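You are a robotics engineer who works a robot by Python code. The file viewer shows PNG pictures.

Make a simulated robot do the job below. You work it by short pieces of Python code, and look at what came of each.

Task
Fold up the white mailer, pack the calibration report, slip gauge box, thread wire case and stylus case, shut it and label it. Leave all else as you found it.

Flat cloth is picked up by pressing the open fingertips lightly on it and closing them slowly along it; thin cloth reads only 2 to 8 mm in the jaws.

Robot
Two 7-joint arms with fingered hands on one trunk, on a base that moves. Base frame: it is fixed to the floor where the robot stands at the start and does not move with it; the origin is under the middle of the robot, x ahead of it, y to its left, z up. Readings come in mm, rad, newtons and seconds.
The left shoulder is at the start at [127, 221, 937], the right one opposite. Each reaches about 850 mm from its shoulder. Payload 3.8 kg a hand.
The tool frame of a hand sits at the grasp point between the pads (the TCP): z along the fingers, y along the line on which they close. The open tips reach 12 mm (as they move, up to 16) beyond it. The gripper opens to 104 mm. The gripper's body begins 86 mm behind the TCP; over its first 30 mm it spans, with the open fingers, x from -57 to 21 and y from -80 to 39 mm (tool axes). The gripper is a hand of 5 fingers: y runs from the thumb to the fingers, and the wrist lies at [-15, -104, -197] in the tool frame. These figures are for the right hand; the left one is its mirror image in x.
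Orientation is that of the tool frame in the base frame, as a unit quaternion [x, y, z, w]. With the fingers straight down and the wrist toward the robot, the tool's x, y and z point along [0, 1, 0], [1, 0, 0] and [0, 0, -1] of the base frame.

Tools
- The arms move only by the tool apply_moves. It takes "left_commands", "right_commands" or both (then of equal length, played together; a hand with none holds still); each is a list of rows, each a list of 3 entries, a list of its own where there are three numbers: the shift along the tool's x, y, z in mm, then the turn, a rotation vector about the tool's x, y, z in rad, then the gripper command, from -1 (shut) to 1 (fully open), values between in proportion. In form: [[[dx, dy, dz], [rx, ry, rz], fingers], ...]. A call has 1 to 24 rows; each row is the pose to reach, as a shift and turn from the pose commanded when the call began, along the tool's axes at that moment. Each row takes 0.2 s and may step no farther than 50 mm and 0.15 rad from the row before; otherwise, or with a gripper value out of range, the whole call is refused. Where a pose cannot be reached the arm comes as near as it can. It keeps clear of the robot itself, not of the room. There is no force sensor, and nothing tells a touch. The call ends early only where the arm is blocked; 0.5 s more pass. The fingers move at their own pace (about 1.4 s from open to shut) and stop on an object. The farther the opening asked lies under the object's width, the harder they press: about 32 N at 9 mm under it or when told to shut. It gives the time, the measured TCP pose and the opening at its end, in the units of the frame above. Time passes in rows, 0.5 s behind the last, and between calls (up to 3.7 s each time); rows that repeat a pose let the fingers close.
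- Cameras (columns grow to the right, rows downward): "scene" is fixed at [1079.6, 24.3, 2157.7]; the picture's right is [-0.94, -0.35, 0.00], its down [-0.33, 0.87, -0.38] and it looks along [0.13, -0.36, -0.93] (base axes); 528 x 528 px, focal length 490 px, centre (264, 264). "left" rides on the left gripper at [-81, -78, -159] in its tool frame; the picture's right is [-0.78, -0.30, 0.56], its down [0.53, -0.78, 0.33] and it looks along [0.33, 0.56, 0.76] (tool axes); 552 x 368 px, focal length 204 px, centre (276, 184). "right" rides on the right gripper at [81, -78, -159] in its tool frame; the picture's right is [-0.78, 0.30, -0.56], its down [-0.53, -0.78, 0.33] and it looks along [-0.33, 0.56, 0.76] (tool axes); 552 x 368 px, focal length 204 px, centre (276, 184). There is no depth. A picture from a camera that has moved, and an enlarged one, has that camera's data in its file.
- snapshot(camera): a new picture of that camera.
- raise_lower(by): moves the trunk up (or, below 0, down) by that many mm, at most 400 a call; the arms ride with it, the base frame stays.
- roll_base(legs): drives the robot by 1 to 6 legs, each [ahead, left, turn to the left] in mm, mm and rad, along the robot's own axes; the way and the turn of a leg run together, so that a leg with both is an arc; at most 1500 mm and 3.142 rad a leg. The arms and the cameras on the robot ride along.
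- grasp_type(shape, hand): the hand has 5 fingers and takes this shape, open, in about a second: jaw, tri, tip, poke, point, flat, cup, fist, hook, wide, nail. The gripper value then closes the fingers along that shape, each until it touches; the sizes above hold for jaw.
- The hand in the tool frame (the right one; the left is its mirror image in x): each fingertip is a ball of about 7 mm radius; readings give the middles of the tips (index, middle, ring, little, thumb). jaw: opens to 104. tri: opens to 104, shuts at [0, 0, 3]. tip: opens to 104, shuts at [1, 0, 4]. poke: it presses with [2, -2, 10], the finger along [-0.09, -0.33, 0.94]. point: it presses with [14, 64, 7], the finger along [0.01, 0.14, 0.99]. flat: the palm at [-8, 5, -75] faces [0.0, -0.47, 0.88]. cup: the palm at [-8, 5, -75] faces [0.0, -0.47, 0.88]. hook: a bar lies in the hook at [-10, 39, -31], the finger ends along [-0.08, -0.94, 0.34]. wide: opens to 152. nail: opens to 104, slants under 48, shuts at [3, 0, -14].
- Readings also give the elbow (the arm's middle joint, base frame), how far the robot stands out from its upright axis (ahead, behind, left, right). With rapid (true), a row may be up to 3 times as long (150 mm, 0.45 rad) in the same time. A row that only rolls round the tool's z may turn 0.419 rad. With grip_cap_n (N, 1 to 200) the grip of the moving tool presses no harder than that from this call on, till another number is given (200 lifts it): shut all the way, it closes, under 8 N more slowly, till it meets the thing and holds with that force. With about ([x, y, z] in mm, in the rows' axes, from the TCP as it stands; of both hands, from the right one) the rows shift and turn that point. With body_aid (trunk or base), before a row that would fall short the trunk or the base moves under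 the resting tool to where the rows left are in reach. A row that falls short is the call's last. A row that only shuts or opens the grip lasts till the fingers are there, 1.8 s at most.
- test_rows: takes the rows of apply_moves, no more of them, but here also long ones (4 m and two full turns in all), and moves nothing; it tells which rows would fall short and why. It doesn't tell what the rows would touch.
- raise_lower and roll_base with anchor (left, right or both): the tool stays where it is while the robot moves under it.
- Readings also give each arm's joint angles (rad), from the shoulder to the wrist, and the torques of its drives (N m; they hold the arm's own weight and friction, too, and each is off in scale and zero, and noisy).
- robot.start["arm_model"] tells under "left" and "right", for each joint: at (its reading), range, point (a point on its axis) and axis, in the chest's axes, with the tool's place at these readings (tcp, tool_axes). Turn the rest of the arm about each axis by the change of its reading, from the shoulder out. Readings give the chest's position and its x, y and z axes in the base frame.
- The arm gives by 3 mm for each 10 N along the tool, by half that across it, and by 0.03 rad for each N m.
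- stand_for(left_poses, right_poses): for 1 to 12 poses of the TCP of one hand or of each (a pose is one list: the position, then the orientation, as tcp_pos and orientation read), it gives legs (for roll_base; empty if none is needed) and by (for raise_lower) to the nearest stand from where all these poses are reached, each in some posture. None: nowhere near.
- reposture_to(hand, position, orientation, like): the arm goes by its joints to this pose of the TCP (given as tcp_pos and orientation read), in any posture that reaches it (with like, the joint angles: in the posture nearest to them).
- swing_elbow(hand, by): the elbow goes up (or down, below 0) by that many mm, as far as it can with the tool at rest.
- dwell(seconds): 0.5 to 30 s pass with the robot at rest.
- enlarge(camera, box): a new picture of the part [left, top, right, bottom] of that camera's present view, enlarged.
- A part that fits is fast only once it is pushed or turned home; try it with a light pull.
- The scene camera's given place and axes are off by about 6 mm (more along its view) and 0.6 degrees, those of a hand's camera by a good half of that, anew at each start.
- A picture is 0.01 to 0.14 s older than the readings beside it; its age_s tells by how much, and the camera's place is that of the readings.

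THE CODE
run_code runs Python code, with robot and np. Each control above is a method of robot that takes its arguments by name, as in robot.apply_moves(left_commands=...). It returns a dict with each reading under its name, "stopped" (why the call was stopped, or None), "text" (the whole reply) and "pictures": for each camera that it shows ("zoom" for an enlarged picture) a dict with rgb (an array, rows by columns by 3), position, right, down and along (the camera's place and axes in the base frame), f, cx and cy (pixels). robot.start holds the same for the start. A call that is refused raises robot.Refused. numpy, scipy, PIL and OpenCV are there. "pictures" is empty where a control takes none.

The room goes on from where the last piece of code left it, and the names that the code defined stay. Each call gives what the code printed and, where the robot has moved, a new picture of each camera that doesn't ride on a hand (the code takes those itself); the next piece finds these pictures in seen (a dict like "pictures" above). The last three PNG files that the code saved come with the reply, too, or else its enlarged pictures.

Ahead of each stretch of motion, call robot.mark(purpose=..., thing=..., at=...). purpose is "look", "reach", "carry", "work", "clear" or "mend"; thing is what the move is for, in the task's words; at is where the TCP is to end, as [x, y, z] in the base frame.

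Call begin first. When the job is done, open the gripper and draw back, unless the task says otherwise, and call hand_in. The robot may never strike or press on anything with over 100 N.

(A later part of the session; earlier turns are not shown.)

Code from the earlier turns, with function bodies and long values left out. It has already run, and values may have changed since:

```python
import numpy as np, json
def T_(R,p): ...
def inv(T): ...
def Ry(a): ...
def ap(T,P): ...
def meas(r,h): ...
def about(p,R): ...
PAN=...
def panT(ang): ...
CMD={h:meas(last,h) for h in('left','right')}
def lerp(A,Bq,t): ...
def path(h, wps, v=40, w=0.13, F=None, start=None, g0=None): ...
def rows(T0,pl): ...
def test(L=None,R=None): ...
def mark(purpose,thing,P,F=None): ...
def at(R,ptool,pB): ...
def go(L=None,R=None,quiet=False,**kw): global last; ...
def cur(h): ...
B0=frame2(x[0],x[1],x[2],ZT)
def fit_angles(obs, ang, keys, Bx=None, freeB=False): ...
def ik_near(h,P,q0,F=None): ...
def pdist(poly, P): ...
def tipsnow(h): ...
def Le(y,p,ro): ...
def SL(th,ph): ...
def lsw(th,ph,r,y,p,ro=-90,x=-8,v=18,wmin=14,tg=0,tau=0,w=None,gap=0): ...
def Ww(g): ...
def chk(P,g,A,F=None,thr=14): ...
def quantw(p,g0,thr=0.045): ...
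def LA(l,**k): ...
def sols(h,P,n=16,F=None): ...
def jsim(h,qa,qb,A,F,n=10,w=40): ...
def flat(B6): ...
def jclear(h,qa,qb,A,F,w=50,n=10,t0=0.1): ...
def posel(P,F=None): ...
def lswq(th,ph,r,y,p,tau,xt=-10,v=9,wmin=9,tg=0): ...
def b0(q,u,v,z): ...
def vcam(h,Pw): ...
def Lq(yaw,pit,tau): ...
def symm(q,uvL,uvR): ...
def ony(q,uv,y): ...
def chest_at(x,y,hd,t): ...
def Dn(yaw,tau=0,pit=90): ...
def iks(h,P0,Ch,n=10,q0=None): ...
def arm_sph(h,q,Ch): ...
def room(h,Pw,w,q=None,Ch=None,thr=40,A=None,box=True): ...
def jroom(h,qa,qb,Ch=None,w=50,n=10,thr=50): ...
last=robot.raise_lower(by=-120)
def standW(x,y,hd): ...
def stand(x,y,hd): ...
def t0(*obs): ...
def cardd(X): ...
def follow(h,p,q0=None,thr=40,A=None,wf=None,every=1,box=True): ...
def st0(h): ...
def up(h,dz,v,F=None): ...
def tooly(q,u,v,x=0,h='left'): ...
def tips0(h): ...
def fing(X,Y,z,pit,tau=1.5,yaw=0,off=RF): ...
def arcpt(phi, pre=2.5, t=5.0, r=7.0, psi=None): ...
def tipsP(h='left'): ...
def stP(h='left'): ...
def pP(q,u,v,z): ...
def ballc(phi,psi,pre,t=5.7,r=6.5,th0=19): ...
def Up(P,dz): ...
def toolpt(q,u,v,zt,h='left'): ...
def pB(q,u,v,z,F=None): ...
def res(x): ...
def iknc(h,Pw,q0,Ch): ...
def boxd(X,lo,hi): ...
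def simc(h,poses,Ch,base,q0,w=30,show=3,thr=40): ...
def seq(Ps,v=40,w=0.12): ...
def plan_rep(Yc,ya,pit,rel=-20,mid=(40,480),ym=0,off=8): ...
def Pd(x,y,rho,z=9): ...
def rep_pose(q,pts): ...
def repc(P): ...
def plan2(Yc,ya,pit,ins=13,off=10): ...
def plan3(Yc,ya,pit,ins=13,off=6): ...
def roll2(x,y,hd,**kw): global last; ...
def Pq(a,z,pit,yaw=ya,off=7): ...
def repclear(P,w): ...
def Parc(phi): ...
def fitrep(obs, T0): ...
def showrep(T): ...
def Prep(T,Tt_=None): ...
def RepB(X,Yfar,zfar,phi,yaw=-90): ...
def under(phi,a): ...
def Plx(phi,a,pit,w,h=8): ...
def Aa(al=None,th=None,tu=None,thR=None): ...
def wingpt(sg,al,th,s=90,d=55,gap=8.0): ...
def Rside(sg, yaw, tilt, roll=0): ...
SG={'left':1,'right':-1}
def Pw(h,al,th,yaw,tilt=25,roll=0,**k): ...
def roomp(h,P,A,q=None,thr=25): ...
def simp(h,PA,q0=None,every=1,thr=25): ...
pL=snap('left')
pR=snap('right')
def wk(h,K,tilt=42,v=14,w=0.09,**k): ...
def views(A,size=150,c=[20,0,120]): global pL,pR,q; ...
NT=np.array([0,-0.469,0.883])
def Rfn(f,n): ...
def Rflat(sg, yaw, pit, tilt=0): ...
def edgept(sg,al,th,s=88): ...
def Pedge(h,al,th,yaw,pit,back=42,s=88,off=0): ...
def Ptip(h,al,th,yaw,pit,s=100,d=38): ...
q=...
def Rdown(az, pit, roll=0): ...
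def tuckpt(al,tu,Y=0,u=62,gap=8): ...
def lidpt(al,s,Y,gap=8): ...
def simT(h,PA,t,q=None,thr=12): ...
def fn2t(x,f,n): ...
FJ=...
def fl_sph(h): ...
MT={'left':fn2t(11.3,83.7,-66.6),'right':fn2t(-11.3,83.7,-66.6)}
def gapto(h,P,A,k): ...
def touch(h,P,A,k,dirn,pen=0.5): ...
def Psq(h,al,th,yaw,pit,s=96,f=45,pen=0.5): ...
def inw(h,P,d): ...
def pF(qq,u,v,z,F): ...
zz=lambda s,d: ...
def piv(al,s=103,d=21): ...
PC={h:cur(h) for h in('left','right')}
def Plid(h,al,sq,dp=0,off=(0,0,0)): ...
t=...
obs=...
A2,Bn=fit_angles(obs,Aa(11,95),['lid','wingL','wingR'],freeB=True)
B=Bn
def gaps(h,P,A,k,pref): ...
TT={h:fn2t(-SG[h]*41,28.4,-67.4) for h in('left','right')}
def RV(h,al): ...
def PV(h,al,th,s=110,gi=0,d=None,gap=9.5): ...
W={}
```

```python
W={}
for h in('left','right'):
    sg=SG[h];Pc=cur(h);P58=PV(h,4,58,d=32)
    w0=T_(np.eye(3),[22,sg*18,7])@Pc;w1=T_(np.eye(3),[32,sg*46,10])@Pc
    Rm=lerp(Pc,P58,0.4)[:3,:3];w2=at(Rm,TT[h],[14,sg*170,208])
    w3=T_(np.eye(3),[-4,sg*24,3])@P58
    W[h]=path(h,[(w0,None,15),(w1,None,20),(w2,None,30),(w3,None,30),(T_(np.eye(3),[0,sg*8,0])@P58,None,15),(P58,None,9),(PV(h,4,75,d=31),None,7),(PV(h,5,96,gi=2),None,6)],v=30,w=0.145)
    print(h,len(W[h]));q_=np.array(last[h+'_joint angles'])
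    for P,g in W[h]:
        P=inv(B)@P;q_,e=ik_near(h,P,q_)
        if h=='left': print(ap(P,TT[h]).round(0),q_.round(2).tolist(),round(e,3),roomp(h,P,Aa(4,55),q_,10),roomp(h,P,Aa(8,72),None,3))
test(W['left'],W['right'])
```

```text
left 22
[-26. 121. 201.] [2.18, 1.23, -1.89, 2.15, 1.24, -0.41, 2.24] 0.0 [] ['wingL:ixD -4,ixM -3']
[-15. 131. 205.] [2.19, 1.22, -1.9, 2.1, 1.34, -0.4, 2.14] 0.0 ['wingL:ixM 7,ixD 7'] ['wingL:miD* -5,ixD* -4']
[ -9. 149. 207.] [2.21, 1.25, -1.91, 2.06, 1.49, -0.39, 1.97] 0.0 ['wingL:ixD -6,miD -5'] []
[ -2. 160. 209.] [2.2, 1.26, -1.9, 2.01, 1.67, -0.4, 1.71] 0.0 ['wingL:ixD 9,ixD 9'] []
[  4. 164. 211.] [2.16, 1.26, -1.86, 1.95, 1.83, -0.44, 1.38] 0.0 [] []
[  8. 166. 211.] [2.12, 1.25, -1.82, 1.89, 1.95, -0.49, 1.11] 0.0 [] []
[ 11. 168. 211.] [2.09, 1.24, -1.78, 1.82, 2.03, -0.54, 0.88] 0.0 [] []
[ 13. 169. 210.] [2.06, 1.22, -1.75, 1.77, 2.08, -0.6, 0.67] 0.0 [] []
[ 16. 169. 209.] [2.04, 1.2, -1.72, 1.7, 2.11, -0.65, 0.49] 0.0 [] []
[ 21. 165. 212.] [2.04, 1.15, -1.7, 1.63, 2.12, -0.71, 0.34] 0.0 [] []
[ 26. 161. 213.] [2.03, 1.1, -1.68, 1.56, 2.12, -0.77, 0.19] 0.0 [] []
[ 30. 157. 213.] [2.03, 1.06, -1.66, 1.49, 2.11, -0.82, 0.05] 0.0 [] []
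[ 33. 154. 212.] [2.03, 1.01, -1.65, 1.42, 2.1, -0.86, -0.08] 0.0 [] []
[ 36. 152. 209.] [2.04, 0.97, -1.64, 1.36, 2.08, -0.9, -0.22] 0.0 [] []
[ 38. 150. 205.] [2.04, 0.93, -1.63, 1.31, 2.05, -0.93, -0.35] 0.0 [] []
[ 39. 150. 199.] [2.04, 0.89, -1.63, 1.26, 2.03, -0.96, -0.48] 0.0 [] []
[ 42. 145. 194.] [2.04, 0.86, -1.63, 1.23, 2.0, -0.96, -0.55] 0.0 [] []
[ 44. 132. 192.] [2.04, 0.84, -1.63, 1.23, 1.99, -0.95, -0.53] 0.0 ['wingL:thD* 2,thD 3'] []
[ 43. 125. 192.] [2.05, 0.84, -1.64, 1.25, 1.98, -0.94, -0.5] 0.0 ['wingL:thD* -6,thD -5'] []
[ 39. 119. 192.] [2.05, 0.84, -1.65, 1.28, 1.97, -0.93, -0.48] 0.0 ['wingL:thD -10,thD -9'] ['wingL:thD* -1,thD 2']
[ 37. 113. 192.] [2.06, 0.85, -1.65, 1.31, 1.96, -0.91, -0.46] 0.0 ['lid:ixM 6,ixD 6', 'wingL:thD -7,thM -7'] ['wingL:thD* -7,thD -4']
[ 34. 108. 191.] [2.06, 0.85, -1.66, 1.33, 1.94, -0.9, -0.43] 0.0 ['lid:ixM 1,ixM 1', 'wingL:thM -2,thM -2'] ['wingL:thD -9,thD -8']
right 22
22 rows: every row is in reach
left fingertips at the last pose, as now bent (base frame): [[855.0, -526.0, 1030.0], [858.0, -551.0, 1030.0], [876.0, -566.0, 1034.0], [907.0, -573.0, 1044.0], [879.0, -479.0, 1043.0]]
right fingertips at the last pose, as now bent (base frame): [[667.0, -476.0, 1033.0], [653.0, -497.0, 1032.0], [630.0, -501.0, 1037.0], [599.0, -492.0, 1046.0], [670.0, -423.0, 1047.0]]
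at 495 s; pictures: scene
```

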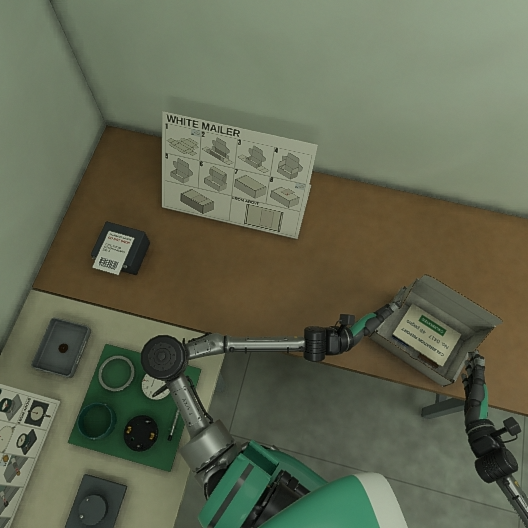

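```python
mark('mend','lid wings of the white mailer',inv(B)@W['left'][16][0])
go(W['left'][:17],W['right'][:17])
views(Aa(4,58),size=170,c=[20,0,120])
```

```text
left tcpB [ 41.51 208.09 142.7 ] lag [-0.39 -2.55  0.84] rot [-2.06  2.65 -0.06] w 95.9 q [2.04, 0.86, -1.62, 1.23, 2.0, -0.97, -0.55] elb [-364.77  399.68  266.2 ]
   tipsB [[92.5, 131.8, 182.1], [116.8, 140.6, 181.9], [127.0, 161.4, 186.3], [125.9, 193.9, 195.8], [41.5, 144.1, 195.6]] 
   tipsT [[-12.6, 96.3, -23.3], [11.0, 106.1, -19.5], [-40.1, 55.8, -46.6]] tau [15.31, -2.17, 8.66, -2.44, 0.51, 0.45, -0.01]
right tcpB [  37.59 -212.89  145.5 ] lag [-4.34 -2.43  3.67] rot [2.48 2.19 5.04] w 95.9 q [2.11, 0.81, -1.72, 1.28, 2.01, -0.9, -0.46] elb [-357.73 -435.42  276.2 ]
   tipsB [[89.1, -138.0, 186.6], [112.6, -145.2, 184.7], [122.1, -167.2, 189.1], [121.0, -198.7, 198.0], [37.2, -147.3, 200.2]] 
   tipsT [[10.7, 96.0, -24.9], [-11.1, 106.0, -19.5], [41.1, 57.3, -48.2]] tau [15.16, -1.24, 8.66, -0.93, 0.27, 1.01, 0.06]
at 499 s; pictures: scene, a.png, b.png, c.png
```

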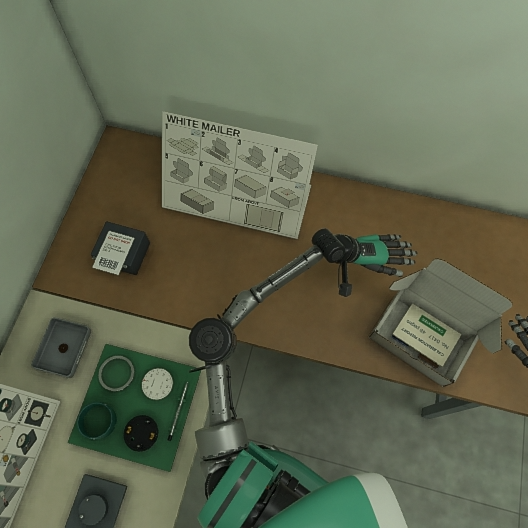

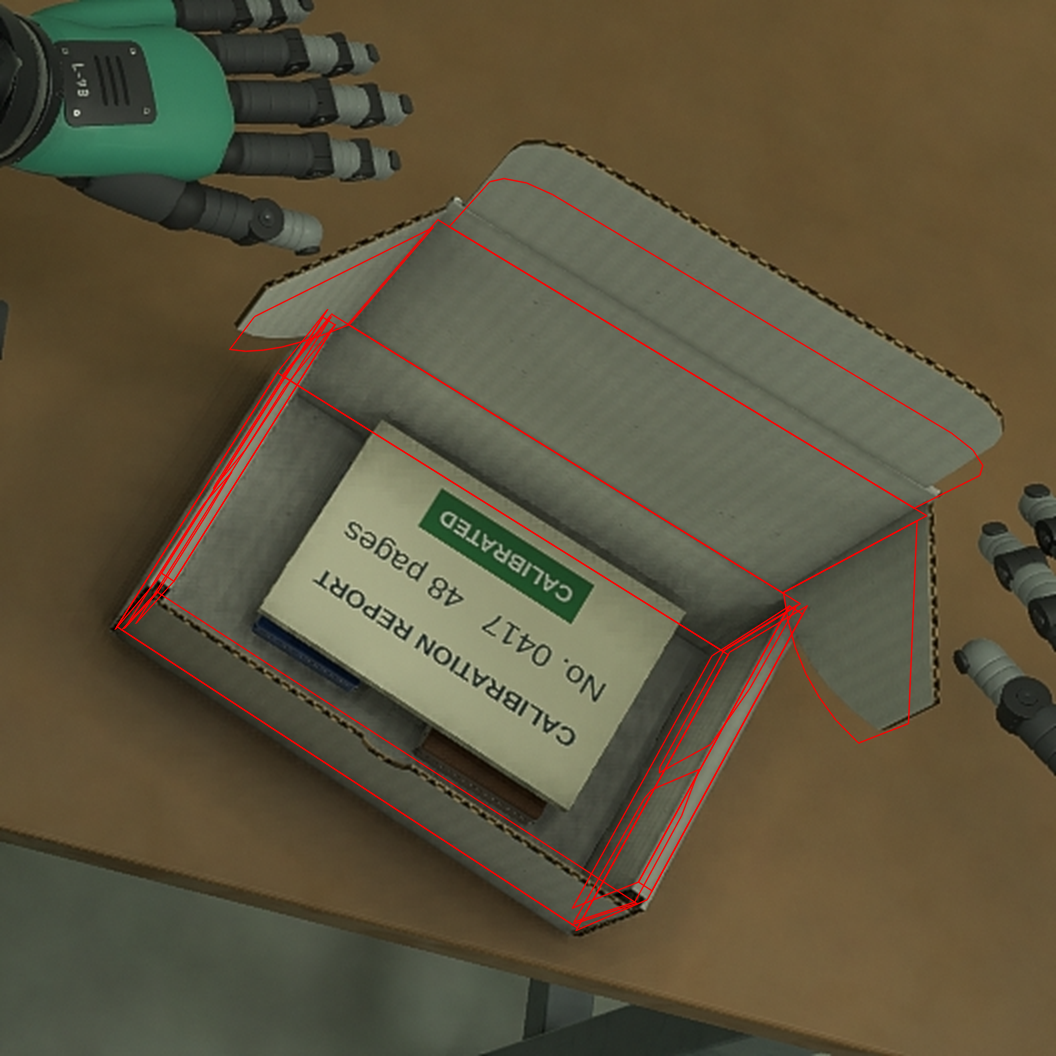

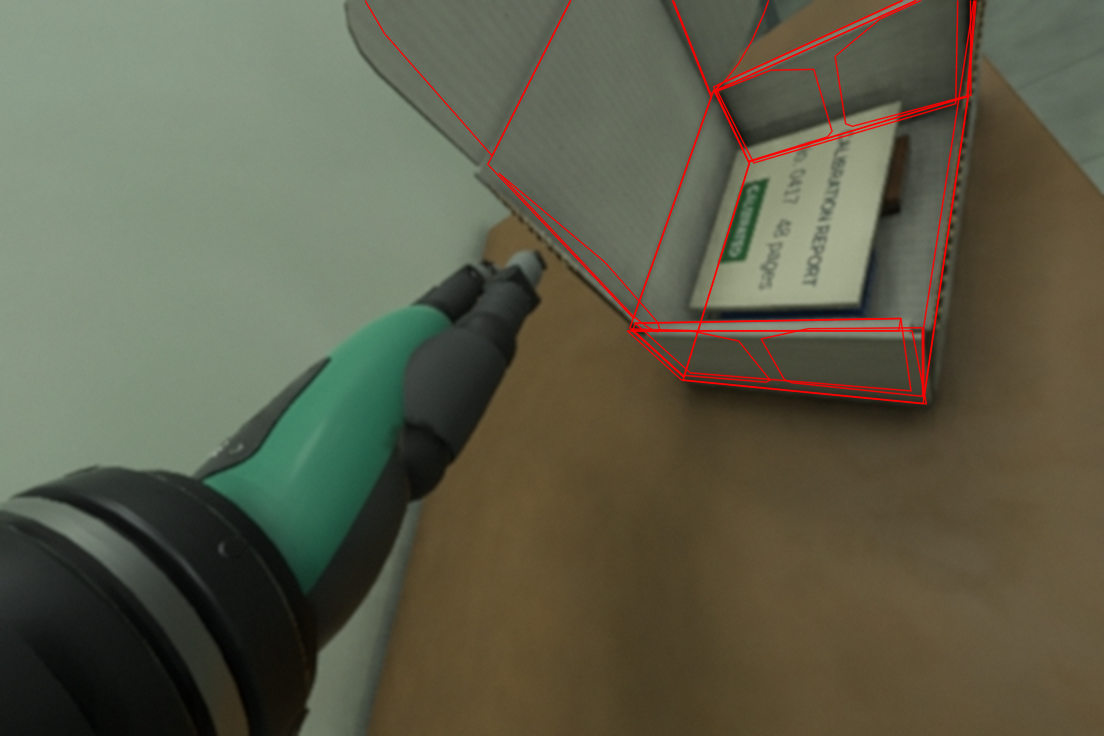

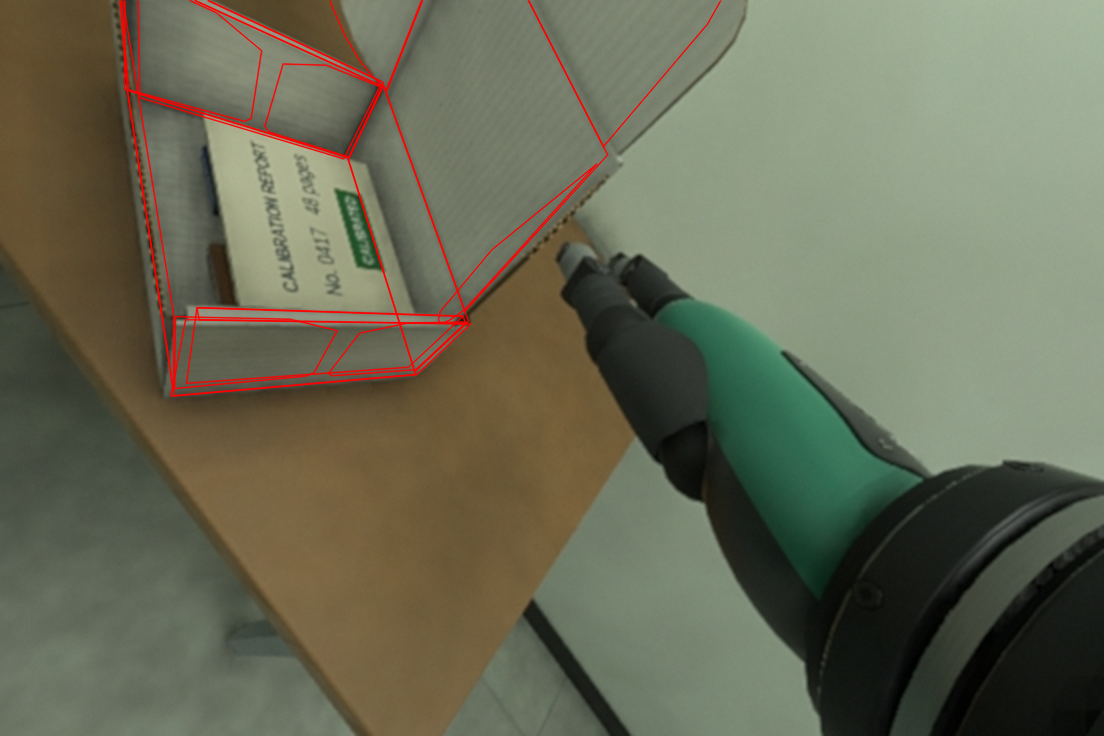

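```python
obs=[(q,'base',(-73,114,-1.5),111,628),(q,'base',(-73,-114,-1.5),575,937),(q,'lid',(293,102.5,-1),455,199),(q,'lid',(293,-102.5,-1),938,491),(q,'wingL',(261,174,-1),266,287),(q,'wingL',(215,174,-1),237,324),
(q,'wingR',(261,-174,-1),938,703),(q,'wingR',(215,-174,-1),884,730),(pR,'lid',(293,-102.5),623,161),(pL,'lid',(293,102.5),475,175)]
A2,Bn=fit_angles(obs,Aa(0,55),['lid','wingL','wingR'],freeB=True)
for h in('left','right'):
    d=tipsnow(h)-np.array(last[h+'_fingertips']);print(h,d.round(1).tolist(),B[:3,:3].T@CMD[h][:3,:3]@d.mean(0))
    print((ap(inv(Bn)@meas(last,h),last[h+'_fingertips'])).round(1).tolist())
print('thumb L seen',pF(q,303,235,195.6,Bn),'index',pF(q,385,161,182,Bn),'thumb R',pF(q,978,660,200,Bn),'index R',pF(q,996,541,186.6,Bn))
```

```text
{'lid': np.float64(-1.1), 'wingL': np.float64(55.8), 'wingR': np.float64(54.3)} [-1.08  0.13 -0.26] res [0.34 1.11 1.73 1.02 0.77 1.55 0.38 0.98 1.1  1.66]
left [[-1.2, 0.7, -1.7], [-1.3, 0.9, 0.2], [-1.9, 0.3, -0.5], [-2.3, 1.1, -0.8], [-1.0, 1.2, -1.2]] [-0.71 -1.59  0.83]
[[93.0, 132.1, 182.1], [117.3, 141.0, 181.9], [127.3, 161.8, 186.3], [126.1, 194.4, 195.8], [41.9, 144.2, 195.6]]
right [[0.7, -2.7, -4.8], [0.1, -2.1, -3.4], [1.0, -2.2, -4.1], [0.3, -2.4, -5.1], [0.4, -2.3, -4.1]] [-2.7  -1.69  3.75]
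[[90.8, -137.8, 186.6], [114.3, -144.8, 184.7], [124.0, -166.8, 189.1], [123.0, -198.3, 198.0], [39.0, -147.3, 200.2]]
thumb L seen [ 43.3 141.4 195.6] index [ 97.4 129.8 182. ] thumb R [  38.5 -147.7  200. ] index R [  92.  -137.5  186.6]
at 499 s; pictures: scene
```

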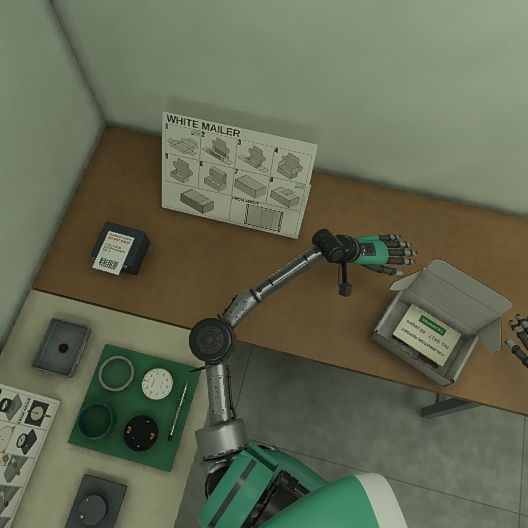

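```python
for h in('left','right'):
    d=tipsnow(h)-np.array(last[h+'_fingertips']);CMD[h]=CMD[h]@T_(np.eye(3),d.mean(0))
B=Bn;Bb=inv(B0)@B;ANG=A2
OF={'left':np.array([-1,1.2,0]),'right':np.array([0,0,0.])}
def PVo(h,*a,**k): return T_(np.eye(3),OF[h])@PV(h,*a,**k)
W={}
for h in('left','right'):
    W[h]=path(h,[(PVo(h,-1,55,s=112,d=30,gap=11),None,12),(PVo(h,0,76,s=112,d=30,gap=9),None,8),(PVo(h,1,96,s=112,gi=0,gap=8.5),None,6),(PVo(h,12,96,s=109,gi=-2,gap=8.5),None,8),(PVo(h,24,96,s=106,gi=-2,gap=8.5),None,8)],w=0.1)
    print(h,len(W[h]))
    for P,g in W[h]: print(ap(inv(B)@P,TT[h]).round(1),end=' ')
t=robot.test_rows(left_commands=rows(CMD['left'],W['left']),right_commands=rows(CMD['right'],W['right']))['text'].split('\n')[0];print(t)
if 'every row' in t:
    mark('work','lid and wings of the white mailer',inv(B)@W['left'][-1][0])
    go(W['left'],W['right'])
    views(Aa(24,95),size=150,c=[0,0,120])
```

```text
left 11
[ 50.4 135.2 195.8] [ 55.4 127.5 196.3] [ 49.8 122.1 196.2] [ 45.1 116.9 196. ] [ 41.8 112.  195.8] [ 37.8 107.8 195. ] [ 29.3 107.7 190.6] [ 20.8 107.7 186.2] [ 13.  107.6 180.7] [  5.9 107.6 174.3] [ -1.3 107.7 167.7] right 11
[  49.3 -137.3  197.2] [  57.8 -127.9  196.3] [  52.2 -122.2  196.2] [  46.8 -116.7  196.1] [  43.4 -111.7  195.8] [  40.1 -106.7  195.6] [  31.4 -106.6  191.2] [  22.6 -106.5  186.6] [  14.5 -106.4  181.2] [   7.1 -106.4  174.5] [  -0.3 -106.5  167.7] every row is in reach
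left tcpB [  9.52 174.64 118.6 ] lag [-0.27  1.61  2.24] rot [-7.96 -1.2   3.31] w 95.9 q [2.06, 1.06, -1.72, 1.67, 1.75, -0.62, -0.33] elb [-404.27  437.37  250.8 ]
   tipsB [[51.9, 101.6, 170.4], [75.1, 107.7, 173.2], [84.0, 128.5, 179.6], [80.8, 161.2, 188.5], [-2.8, 109.5, 169.5]] 
   tipsT [[-9.8, 95.3, -25.2], [11.0, 106.1, -19.5], [-42.3, 55.6, -45.9]] tau [12.86, -3.29, 9.18, -1.9, 0.3, 0.48, -0.04]
right tcpB [  11.54 -172.08  115.6 ] lag [ 0.74 -0.25 -0.76] rot [ 3.63  2.81 -0.9 ] w 0.1 q [2.19, 0.95, -1.89, 1.69, 1.67, -0.55, -0.13] elb [-383.72 -468.3   273.8 ]
   tipsB [[54.7, -96.6, 167.6], [77.2, -104.9, 169.7], [85.5, -127.0, 175.8], [82.4, -158.5, 184.3], [-0.5, -106.8, 167.5]] 
   tipsT [[10.6, 97.5, -25.4], [-11.1, 106.0, -19.5], [41.8, 56.1, -46.9]] tau [12.2, -3.84, 9.78, -0.8, 0.21, 0.98, -0.02]
at 502 s; pictures: scene, a.png, b.png, c.png
```

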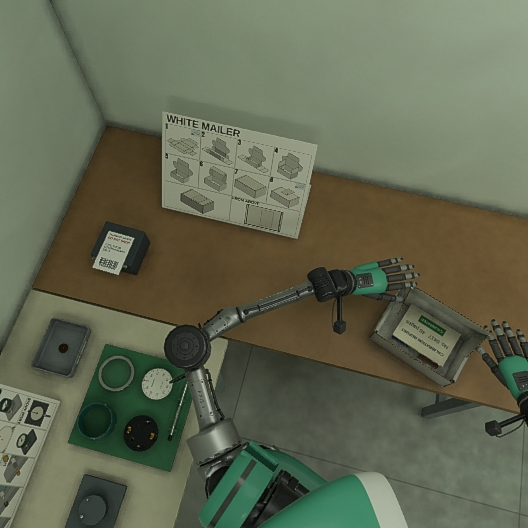

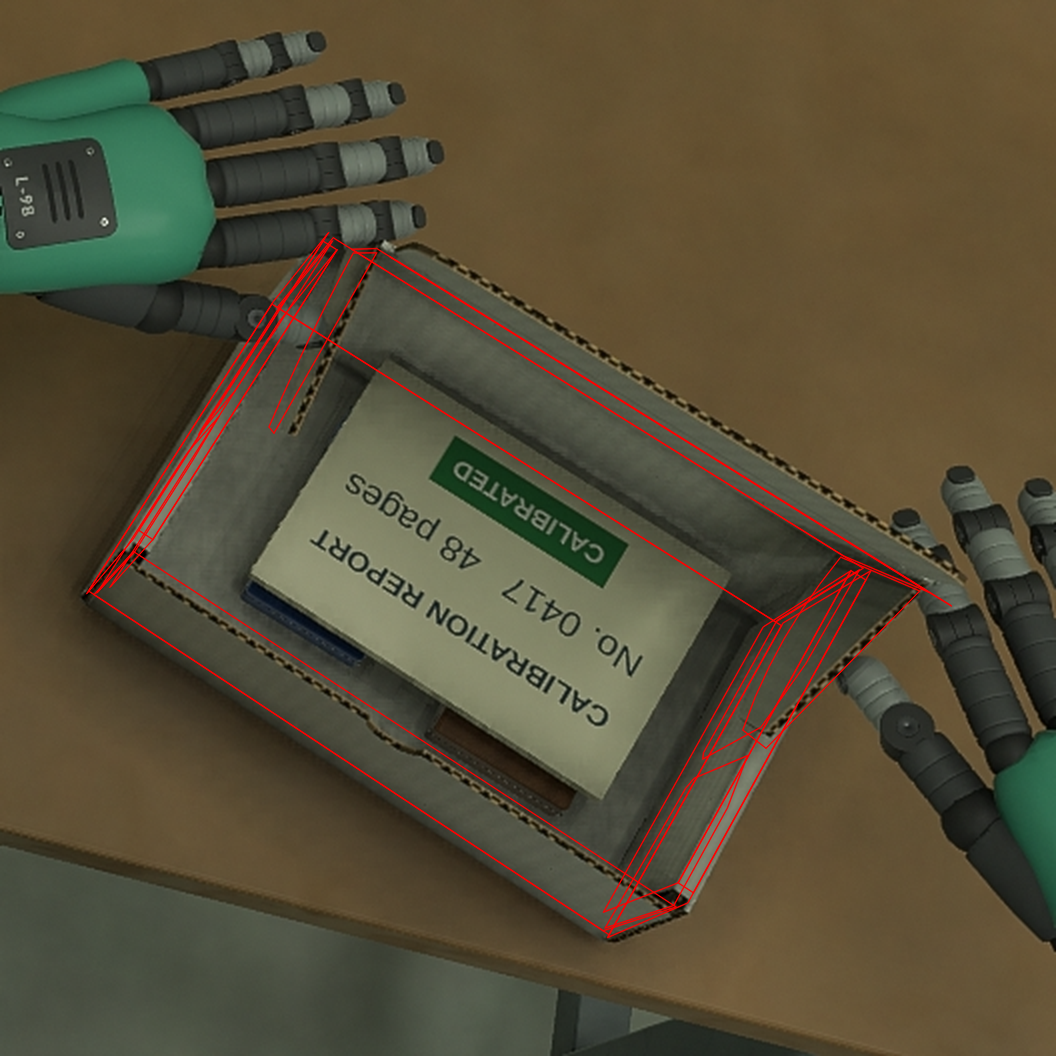

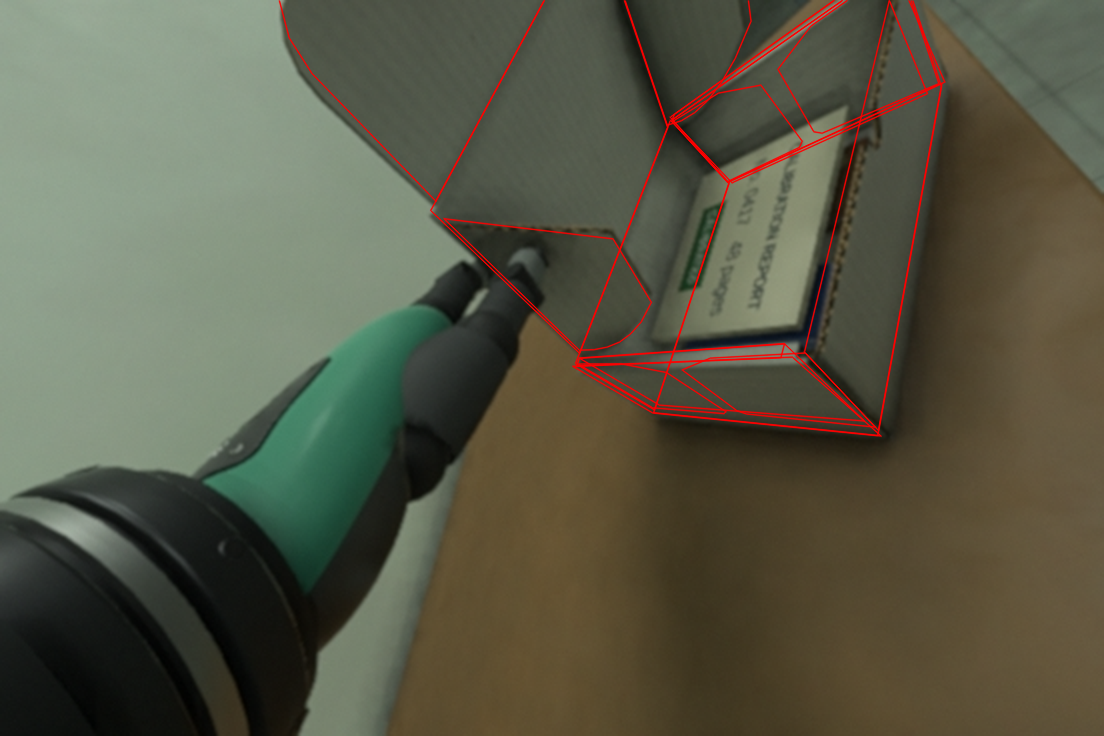

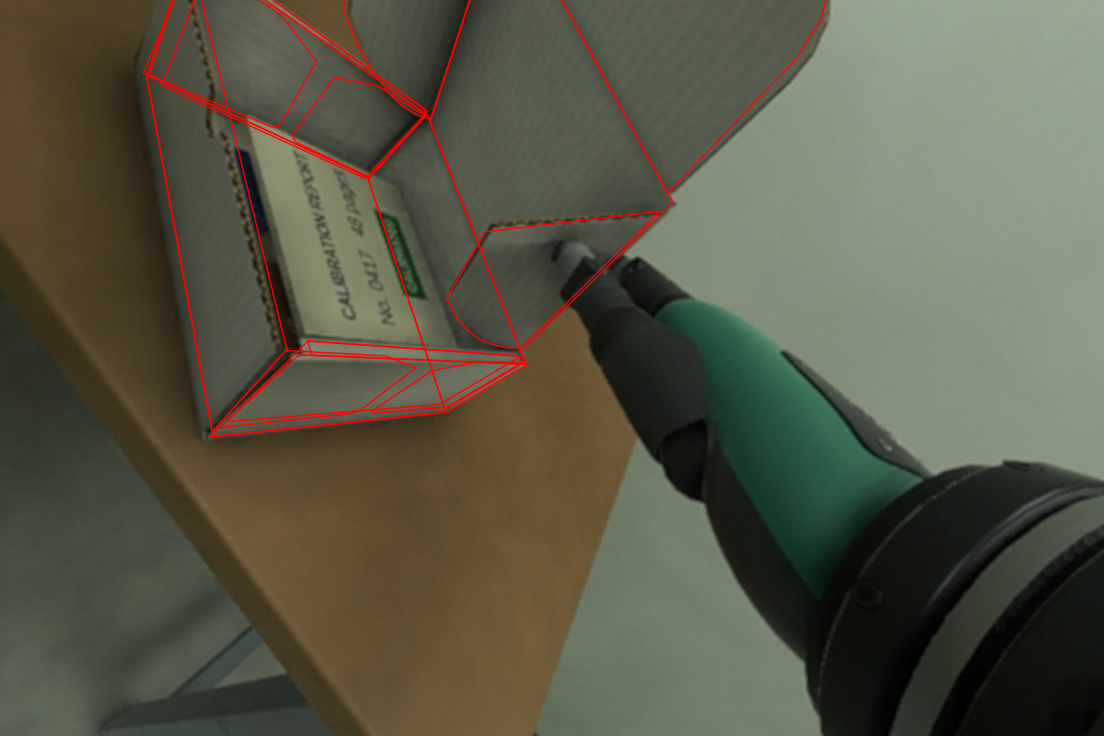

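```python
OF={'left':np.array([-1,2.7,0]),'right':np.array([0,-0.3,0.])}
W={h:path(h,[(PVo(h,32,95,s=105,gi=-2,gap=8.5),None,8),(PVo(h,42,93,s=105,gi=-2,gap=8.5),None,8)],w=0.1) for h in('left','right')}
for h in W: print(len(W[h]),ap(inv(B)@W[h][-1][0],TT[h]).round(1),roomp(h,inv(B)@W[h][-1][0],Aa(42,93),None,15))
t=robot.test_rows(left_commands=rows(CMD['left'],W['left']),right_commands=rows(CMD['right'],W['right']))['text'].split('\n')[0];print(t)
if 'every row' in t:
    mark('work','lid and wings of the white mailer',inv(B)@W['left'][-1][0])
    go(W['left'],W['right'])
    views(Aa(41,93),size=150,c=[0,0,120])
```

```text
4 [-22.3 111.  140.7] ['lid:ixD -1,ixD -1', 'wingL:thD* 0,ixD 1']
4 [ -21.3 -108.6  140.7] ['lid:ixD -2,ixM -2', 'wingR:thD* -2,ixM 0']
every row is in reach
left tcpB [ -0.76 174.88  94.  ] lag [ 1.09 -1.46  1.6 ] rot [-14.53  -0.17   2.31] w 0.0 q [2.0, 1.18, -1.78, 1.85, 1.43, -0.37, -0.17] elb [-437.4   452.46  232.3 ]
   tipsB [[31.8, 101.1, 153.0], [53.5, 108.4, 160.3], [61.0, 129.3, 168.1], [56.3, 161.9, 176.0], [-21.2, 110.9, 144.3]] 
   tipsT [[-10.3, 96.3, -24.6], [11.0, 106.1, -19.5], [-40.2, 56.6, -47.2]] tau [10.69, -3.01, 8.24, -0.09, 0.1, 0.66, -0.04]
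right tcpB [  -0.57 -174.39   94.3 ] lag [ 0.29 -0.45  1.9 ] rot [ 2.95 -1.34  3.12] w 95.9 q [2.13, 1.06, -1.92, 1.88, 1.13, -0.36, 0.22] elb [-409.85 -489.1   254.6 ]
   tipsB [[31.1, -99.7, 152.2], [53.3, -107.0, 159.9], [60.3, -129.0, 167.5], [55.8, -160.6, 175.2], [-22.0, -108.7, 143.8]] 
   tipsT [[10.8, 96.0, -24.6], [-11.1, 106.0, -19.5], [41.4, 57.1, -47.4]] tau [11.19, -3.19, 9.52, 0.57, 0.05, 1.02, -0.04]
at 503 s; pictures: scene, a.png, b.png, c.png
```

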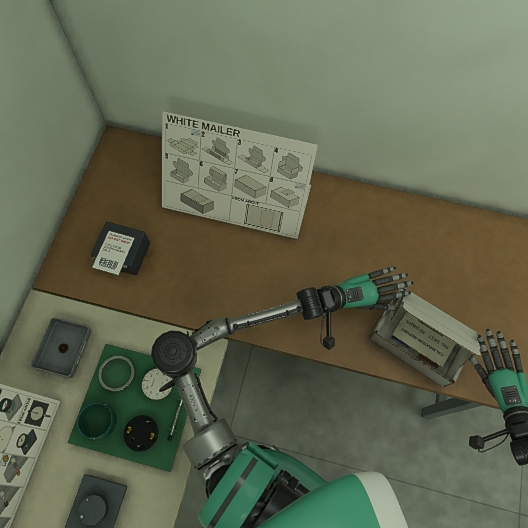

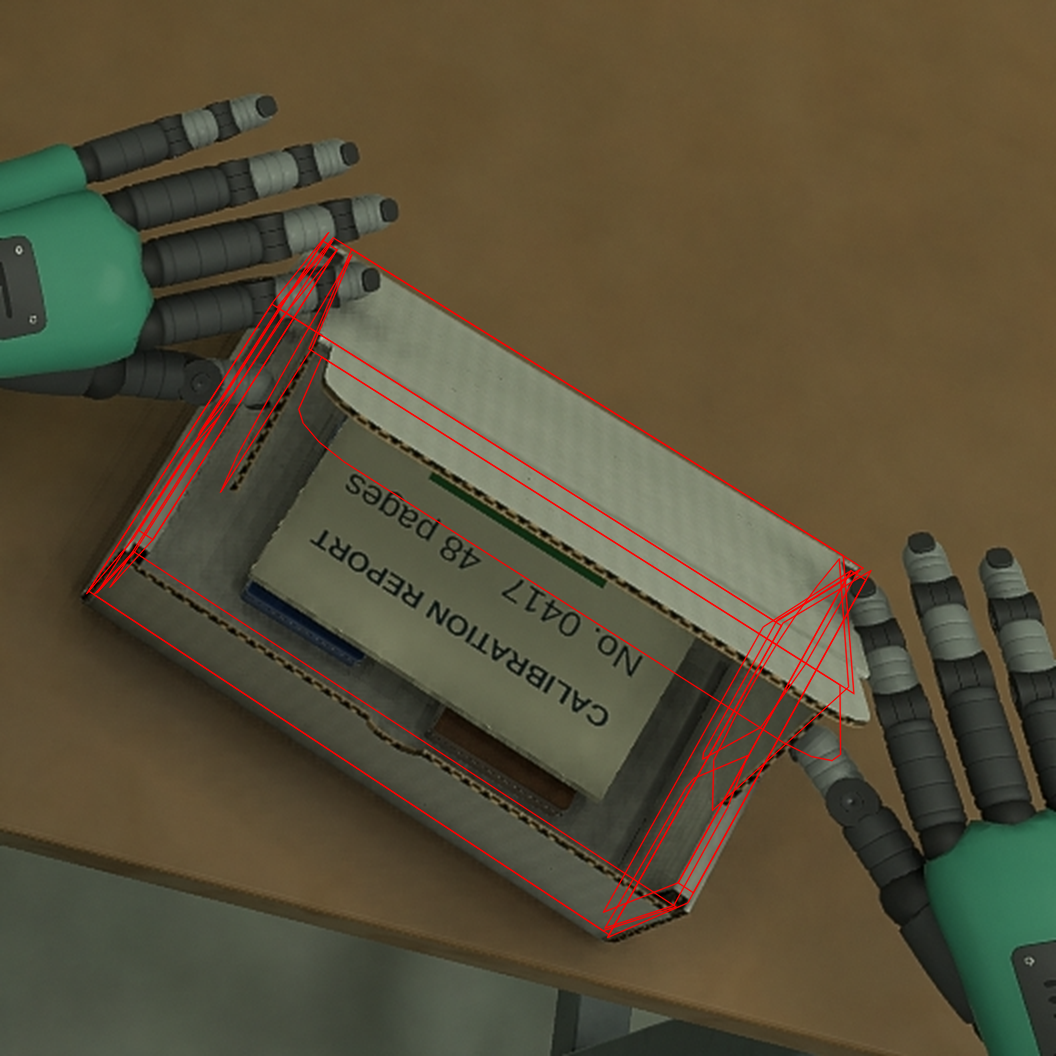

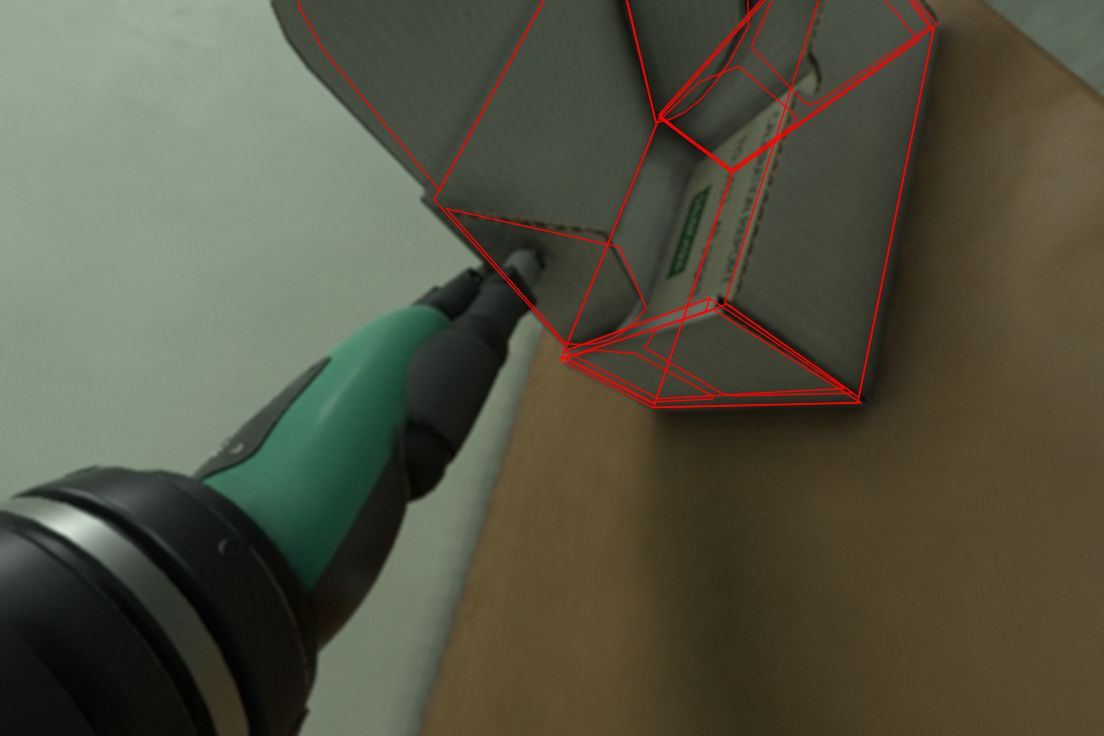

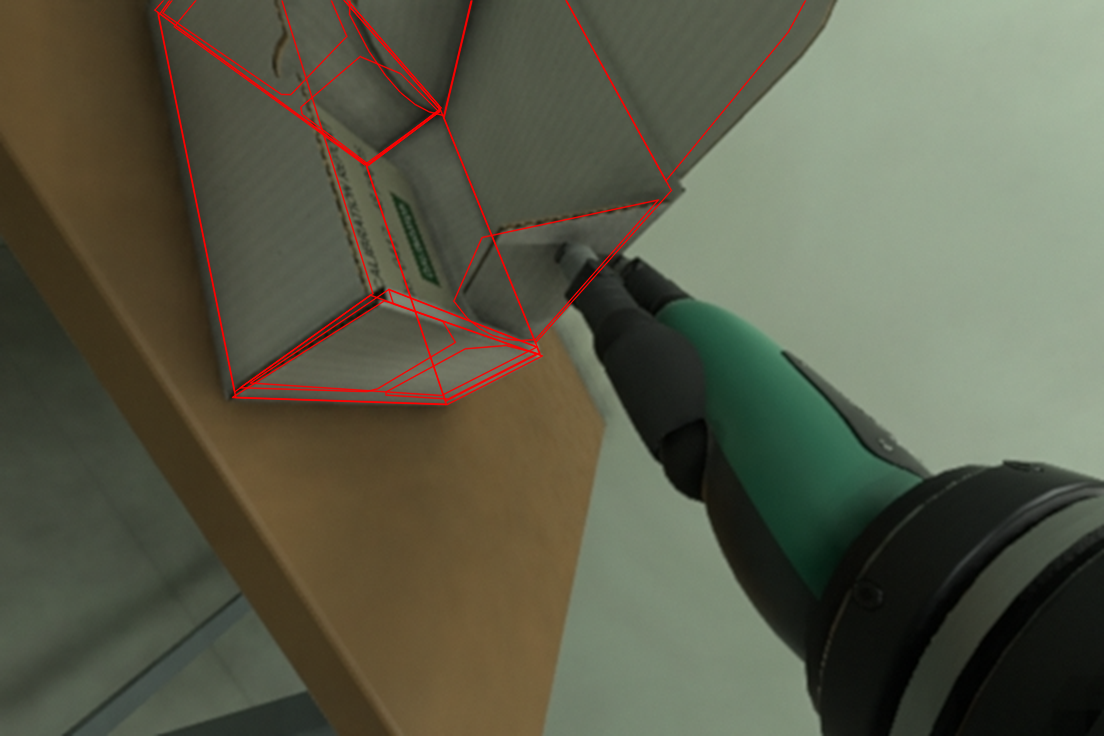

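```python
obs=[(q,'base',(-73,114,-1.5),81,597),(q,'base',(-73,-114,-1.5),609,942),(q,'lid',(293,102.5,-1),321,339),(q,'lid',(293,-102.5,-1),866,675),(q,'wingL',(261,174,-1),233,488),
(q,'wingR',(261,-174,-1),724,803),(pR,'lid',(293,-102.5),684,188),(pL,'lid',(293,102.5),422,198),(q,'tuck',(369,-78),826,713),(q,'tuck',(369,78),347,411),(q,'back',(153,-110.5,-1),862,569)]
A2,Bn=fit_angles(obs,Aa(39,95,0),['lid','wingL','wingR','tuck'],freeB=True)
B=Bn;Bb=inv(B0)@B;ANG=A2
def Rpad(beta,a):
    b,a=np.radians([beta,a]);return Rfn(np.cos(a)*np.array([np.cos(b),0,np.sin(b)])+np.sin(a)*np.array([0,-1,0]),[np.sin(b),0,-np.cos(b)])
def tpt(al,tu,u,Y,gap): return ap(panT(Aa(al,88,tu))['tuck'],[293+u,Y,-gap])
def tnorm(al,tu): return panT(Aa(al,88,tu))['tuck'][:3,2]
IT={h:fn2t(-SG[h]*11.5,73.5,-66.4) for h in('left','right')}
def Ptk(al,tu,beta,a,f=40,Y=-15,pen=1):
    R=Rpad(beta,a);P=at(R,fn2t(-9.5,f,-67),tpt(al,tu,76,Y,0));return touch('left',P,Aa(al,88,tu),'tuck',R@NT,pen)
def Ptf(al,tu,beta,a,u=48,Y=-15,pen=1):
    P=at(Rpad(beta,a),MT['left'],tpt(al,tu,u,Y,8));return touch('left',P,Aa(al,88,tu),'tuck',tnorm(al,tu),pen)
def rep(h,P,A,q_,k='tuck'):
    q_,e=ik_near(h,P,q_);d,n,X=gapto(h,P,A,k);T=inv(panT(A)[k])@P
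    print(round(A['lid']),round(A['tuck']),ap(P,MT[h]).round(0),n,'u',round(X[0]-293),'tips u',[round(ap(T,fn2t(*(np.array(FJ[f_][3])*[-SG[h],1,1])))[0]-293) for f_ in('ix','mi','ri','li')],q_.round(2).tolist(),round(e,3),roomp(h,P,A,q_,12));return q_
q_=np.array(last['left_joint angles'])
for tu in(0,15,30,45,60):
    q_=rep('left',Ptk(38,tu,24,28),Aa(38,88,tu),q_)
for al,tu,be in((39,60,20),(40,75,12),(42,90,2),(46,108,-8),(54,109,-10),(62,106,-12)):
    q_=rep('left',Ptf(al,tu,be,24,u=42,Y=-5),Aa(al,88,tu),q_)
```

```text
{'lid': np.float64(37.8), 'wingL': np.float64(96.1), 'wingR': np.float64(93.2), 'tuck': np.float64(-1.6)} [-1.7   0.57  0.22] res [0.24 0.87 2.4  0.25 0.96 1.14 0.57 0.39 4.35 7.84 0.66]
38 0 [-15. -17. 276.] liP u 84 tips u [71, 66, 64, 66] [1.69, 0.94, -1.37, 2.23, 0.19, -0.86, 1.16] 0.0 ['tuck:liP -1,ixM -1']
38 15 [-29. -17. 263.] liP u 82 tips u [64, 55, 52, 57] [1.65, 0.96, -1.38, 2.29, 0.13, -0.89, 1.19] 0.0 ['tuck:liP -1,ixM -1']
38 30 [-39. -17. 245.] liP u 81 tips u [58, 44, 42, 49] [1.61, 0.98, -1.39, 2.32, 0.06, -0.9, 1.22] 0.0 ['tuck:liP -1,ixM -1']
38 45 [-44. -17. 226.] liP u 78 tips u [53, 36, 34, 43] [1.56, 0.98, -1.41, 2.34, -0.02, -0.91, 1.26] 0.0 ['tuck:liP -1,ixM -1']
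38 60 [-45. -17. 206.] liP u 76 tips u [49, 30, 28, 39] [1.51, 0.98, -1.43, 2.33, -0.1, -0.9, 1.29] 0.0 ['tuck:liP -1,ixM -1']
39 60 [-58.  -5. 200.] liD* u 54 tips u [60, 42, 42, 54] [1.51, 0.99, -1.42, 2.41, -0.03, -1.03, 1.3] 0.0 ['tuck:liD* -1,liD -1']
40 75 [-59.  -5. 183.] riD* u 42 tips u [60, 42, 42, 55] [1.56, 1.0, -1.41, 2.42, 0.19, -1.06, 1.26] 0.0 ['tuck:riD* -1,riD 0']
42 90 [-58.  -5. 168.] riD* u 43 tips u [56, 42, 43, 54] [1.63, 0.99, -1.37, 2.41, 0.49, -1.1, 1.2] 0.0 ['tuck:riD* -1,miD* 0']
46 108 [-54.  -5. 147.] riD* u 44 tips u [48, 42, 44, 48] [1.68, 0.96, -1.34, 2.35, 0.75, -1.13, 1.14] 0.0 ['tuck:riD* -1,miD* -0']
54 109 [-61.  -5. 129.] riD* u 44 tips u [45, 42, 44, 46] [1.66, 0.97, -1.36, 2.36, 0.75, -1.13, 1.15] 0.0 ['tuck:riD* -1,miD* -1']
62 106 [-67.  -5. 111.] riD* u 44 tips u [42, 42, 44, 44] [1.64, 0.98, -1.38, 2.37, 0.75, -1.13, 1.17] 0.0 ['tuck:riD* -1,miD* -1']
at 503 s; pictures: none, as the robot has not moved
```

```python
def RR(al): return Rflat(-1,66,18,86)
def Prt(al,s=98,Y=-86,pen=1.5,R=None):
    P=at(RR(al) if R is None else R,IT['right'],lidpt(al,s,Y,8));A=Aa(al,88)
    return touch('right',P,A,'lid',panT(A)['lid'][:3,2],pen+1.5)
q_=np.array(last['right_joint angles'])
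for al in(38,50,62,75,90):
    P=Prt(al);q_,e=ik_near('right',P,q_);print(al,ap(P,IT['right']).round(1),ap(P,TT['right']).round(1),q_.round(2).tolist(),round(e,3),roomp('right',P,Aa(al,88,100),q_,12))
Pc=cur('right');Pe=Prt(38)
wr=[(T_(np.eye(3),[-2,-5,0])@Pc,None,6),(Prt(38,88,-97,R=lerp(Pc,Pe,0.55)[:3,:3]),None,10),(Pe,None,10)]
pr=path('right',wr,w=0.09);print(len(pr))
for P,g in pr: print(ap(inv(B)@P,IT['right']).round(1),roomp('right',inv(B)@P,Aa(38,88,0),None,10))
Pc=cur('left');S0=Ptk(38,-1,24,34,Y=0)
wl=[(T_(np.eye(3),[6,22,6])@Pc,None,14),(at(lerp(Pc,S0,0.3)[:3,:3],IT['left'],[15,135,225]),None,30),(at(lerp(Pc,S0,0.7)[:3,:3],IT['left'],[-15,112,288]),None,30),(T_(np.eye(3),[0,25,20])@S0,None,30),(T_(np.eye(3),[0,0,7])@S0,None,15)]
pl=path('left',wl,w=0.13);print(len(pl));q_=np.array(last['left_joint angles'])
for P,g in pl:
    P=inv(B)@P;q_,e=ik_near('left',P,q_);print(ap(P,IT['left']).round(0),q_.round(2).tolist(),round(e,3),roomp('left',P,Aa(37,88,-1),q_,15))
for tu in(0,30,60): q_=rep('left',Ptk(38,tu,24,34,Y=0),Aa(38,88,tu),q_)
for al,tu,be in((39,60,20),(40,75,12),(42,90,2),(46,108,-8),(54,109,-10),(62,106,-12)):
    q_=rep('left',Ptf(al,tu,be,34,u=42,Y=0),Aa(al,88,tu),q_)
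```

```text
38 [ 19. -86. 166.] [ -24.8 -112.4  182.8] [2.08, 0.79, -1.73, 1.28, 2.32, -1.05, -0.76] 0.0 ['lid:ixD* -3,ixD -3', 'tuck:thD* 5,thD 9', 'wingR:ixM 1,ixM 2']
50 [  3.1 -86.  153. ] [ -40.7 -112.4  169.8] [2.08, 0.85, -1.74, 1.38, 2.3, -1.01, -0.73] 0.0 ['lid:ixD* -3,ixD -2', 'tuck:thD* 6,thD 10', 'wingR:ixM 4,ixM 4']
62 [ -9.7 -86.  136.9] [ -53.6 -112.4  153.8] [2.07, 0.9, -1.76, 1.46, 2.28, -0.96, -0.72] 0.0 ['lid:ixD* -3,ixD -2', 'tuck:thD* 6,thD 10', 'wingR:thD* 5,ixM 6']
75 [-19.5 -86.  117. ] [ -63.4 -112.4  133.8] [2.04, 0.93, -1.78, 1.53, 2.27, -0.92, -0.72] 0.0 ['lid:ixD* -3,ixD -2', 'tuck:thD* 11', 'wingR:riD* 6,ixD 7']
90 [-24.9 -86.   96.1] [ -68.8 -112.4  112.9] [2.02, 0.95, -1.79, 1.56, 2.25, -0.88, -0.73] 0.0 ['lid:miD* -3,riD* -3', 'wingR:riD* -0,riD 2', 'sideR:riD 3,riD 3', 'inR:riD* -2,riD 0']
8
[  30.2 -104.2  149.6] ['lid:ixD -4,ixD* -4', 'wingR:ixD -2,ixD -2']
[  29.4 -102.3  152. ] ['lid:ixD -4,ixD -4', 'wingR:ixD -2,ixD -2']
[  28.4 -100.4  154.4] ['lid:ixD -4,ixD -3', 'wingR:ixD -2,ixD -2']
[ 27.2 -98.5 156.8] ['lid:ixD -3,ixD -3', 'wingR:ixD -1,ixD -1']
[ 25.7 -96.4 159.1] ['lid:ixD -3,ixD -3', 'wingR:ixD -1,ixD -1']
[ 23.7 -92.9 161.3] ['lid:ixD -3,ixM -3', 'wingR:ixM -0,ixD -0']
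[ 21.5 -89.4 163.6] ['lid:ixD* -2,ixD -2', 'wingR:ixM 0,ixM 1']
[ 19. -86. 166.] ['lid:ixD* -3,ixD -3', 'wingR:ixM 1,ixM 2']
12
[ 36. 113. 153.] [2.01, 1.19, -1.77, 1.82, 1.54, -0.38, -0.29] 0.0 ['lid:ixD* 6,ixD 6', 'wingL:ixD* 7,ixD 7']
[ 35. 124. 165.] [2.02, 1.21, -1.76, 1.82, 1.61, -0.39, -0.36] 0.0 []
[ 24. 130. 197.] [2.05, 1.27, -1.74, 1.86, 1.61, -0.4, -0.32] 0.0 []
[ 14. 134. 228.] [2.08, 1.31, -1.71, 1.91, 1.6, -0.4, -0.27] 0.0 []
[  0. 124. 256.] [2.11, 1.33, -1.71, 1.99, 1.46, -0.37, -0.07] 0.0 []
[-13. 114. 284.] [2.13, 1.35, -1.68, 2.05, 1.29, -0.37, 0.15] 0.0 []
[-19.  89. 288.] [2.09, 1.32, -1.65, 2.11, 1.01, -0.38, 0.45] 0.0 ['tuck:thD* 13']
[-23.  62. 288.] [2.03, 1.27, -1.6, 2.15, 0.76, -0.42, 0.71] 0.0 ['tuck:thD* 13']
[-28.  35. 288.] [1.96, 1.2, -1.54, 2.18, 0.57, -0.5, 0.89] 0.0 []
[-33.   7. 288.] [1.9, 1.13, -1.5, 2.2, 0.42, -0.58, 1.03] 0.0 []
[-33.  -7. 282.] [1.87, 1.08, -1.49, 2.21, 0.36, -0.62, 1.07] 0.0 ['tuck:ixM 11,ixM 11']
[-33. -20. 275.] [1.84, 1.04, -1.49, 2.2, 0.32, -0.65, 1.1] 0.0 ['tuck:ixM 4,ixM 5']
38 0 [-15.  -7. 276.] ixM u 83 tips u [71, 66, 64, 65] [1.82, 1.04, -1.49, 2.21, 0.28, -0.65, 1.12] 0.0 ['tuck:ixM -1,ixM -1']
38 30 [-39.  -7. 245.] ixM u 80 tips u [59, 45, 40, 45] [1.73, 1.09, -1.49, 2.3, 0.14, -0.69, 1.19] 0.0 ['tuck:ixM -1,ixM -1']
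38 60 [-45.  -7. 206.] ixM u 75 tips u [51, 31, 26, 34] [1.61, 1.09, -1.5, 2.31, -0.05, -0.69, 1.28] 0.0 ['tuck:ixM -1,ixM -1']
39 60 [-58.   0. 200.] ixD* u 63 tips u [63, 42, 37, 45] [1.65, 1.15, -1.52, 2.38, 0.08, -0.7, 1.24] 0.0 ['tuck:ixD* -1,ixD -1']
40 75 [-59.   0. 184.] riD* u 38 tips u [63, 42, 38, 46] [1.73, 1.16, -1.54, 2.39, 0.33, -0.72, 1.15] 0.0 ['tuck:riD* -1,riD 0']
42 90 [-60.   0. 170.] riD* u 40 tips u [59, 42, 40, 46] [1.83, 1.15, -1.56, 2.37, 0.66, -0.75, 1.04] 0.0 ['tuck:riD* -1,riD 1']
46 108 [-57.   0. 149.] riD* u 42 tips u [49, 42, 42, 45] [1.9, 1.12, -1.57, 2.31, 0.96, -0.79, 0.94] 0.0 ['tuck:riD* -1,riD 2']
54 109 [-64.   0. 130.] riD* u 43 tips u [45, 42, 43, 45] [1.88, 1.13, -1.59, 2.33, 0.95, -0.79, 0.95] 0.0 ['tuck:riD* -1,riD 2']
62 106 [-71.   0. 111.] riD* u 44 tips u [42, 42, 44, 44] [1.86, 1.14, -1.6, 2.35, 0.94, -0.78, 0.97] 0.0 ['tuck:riD* -1,riD 2']
at 503 s; pictures: none, as the robot has not moved
```

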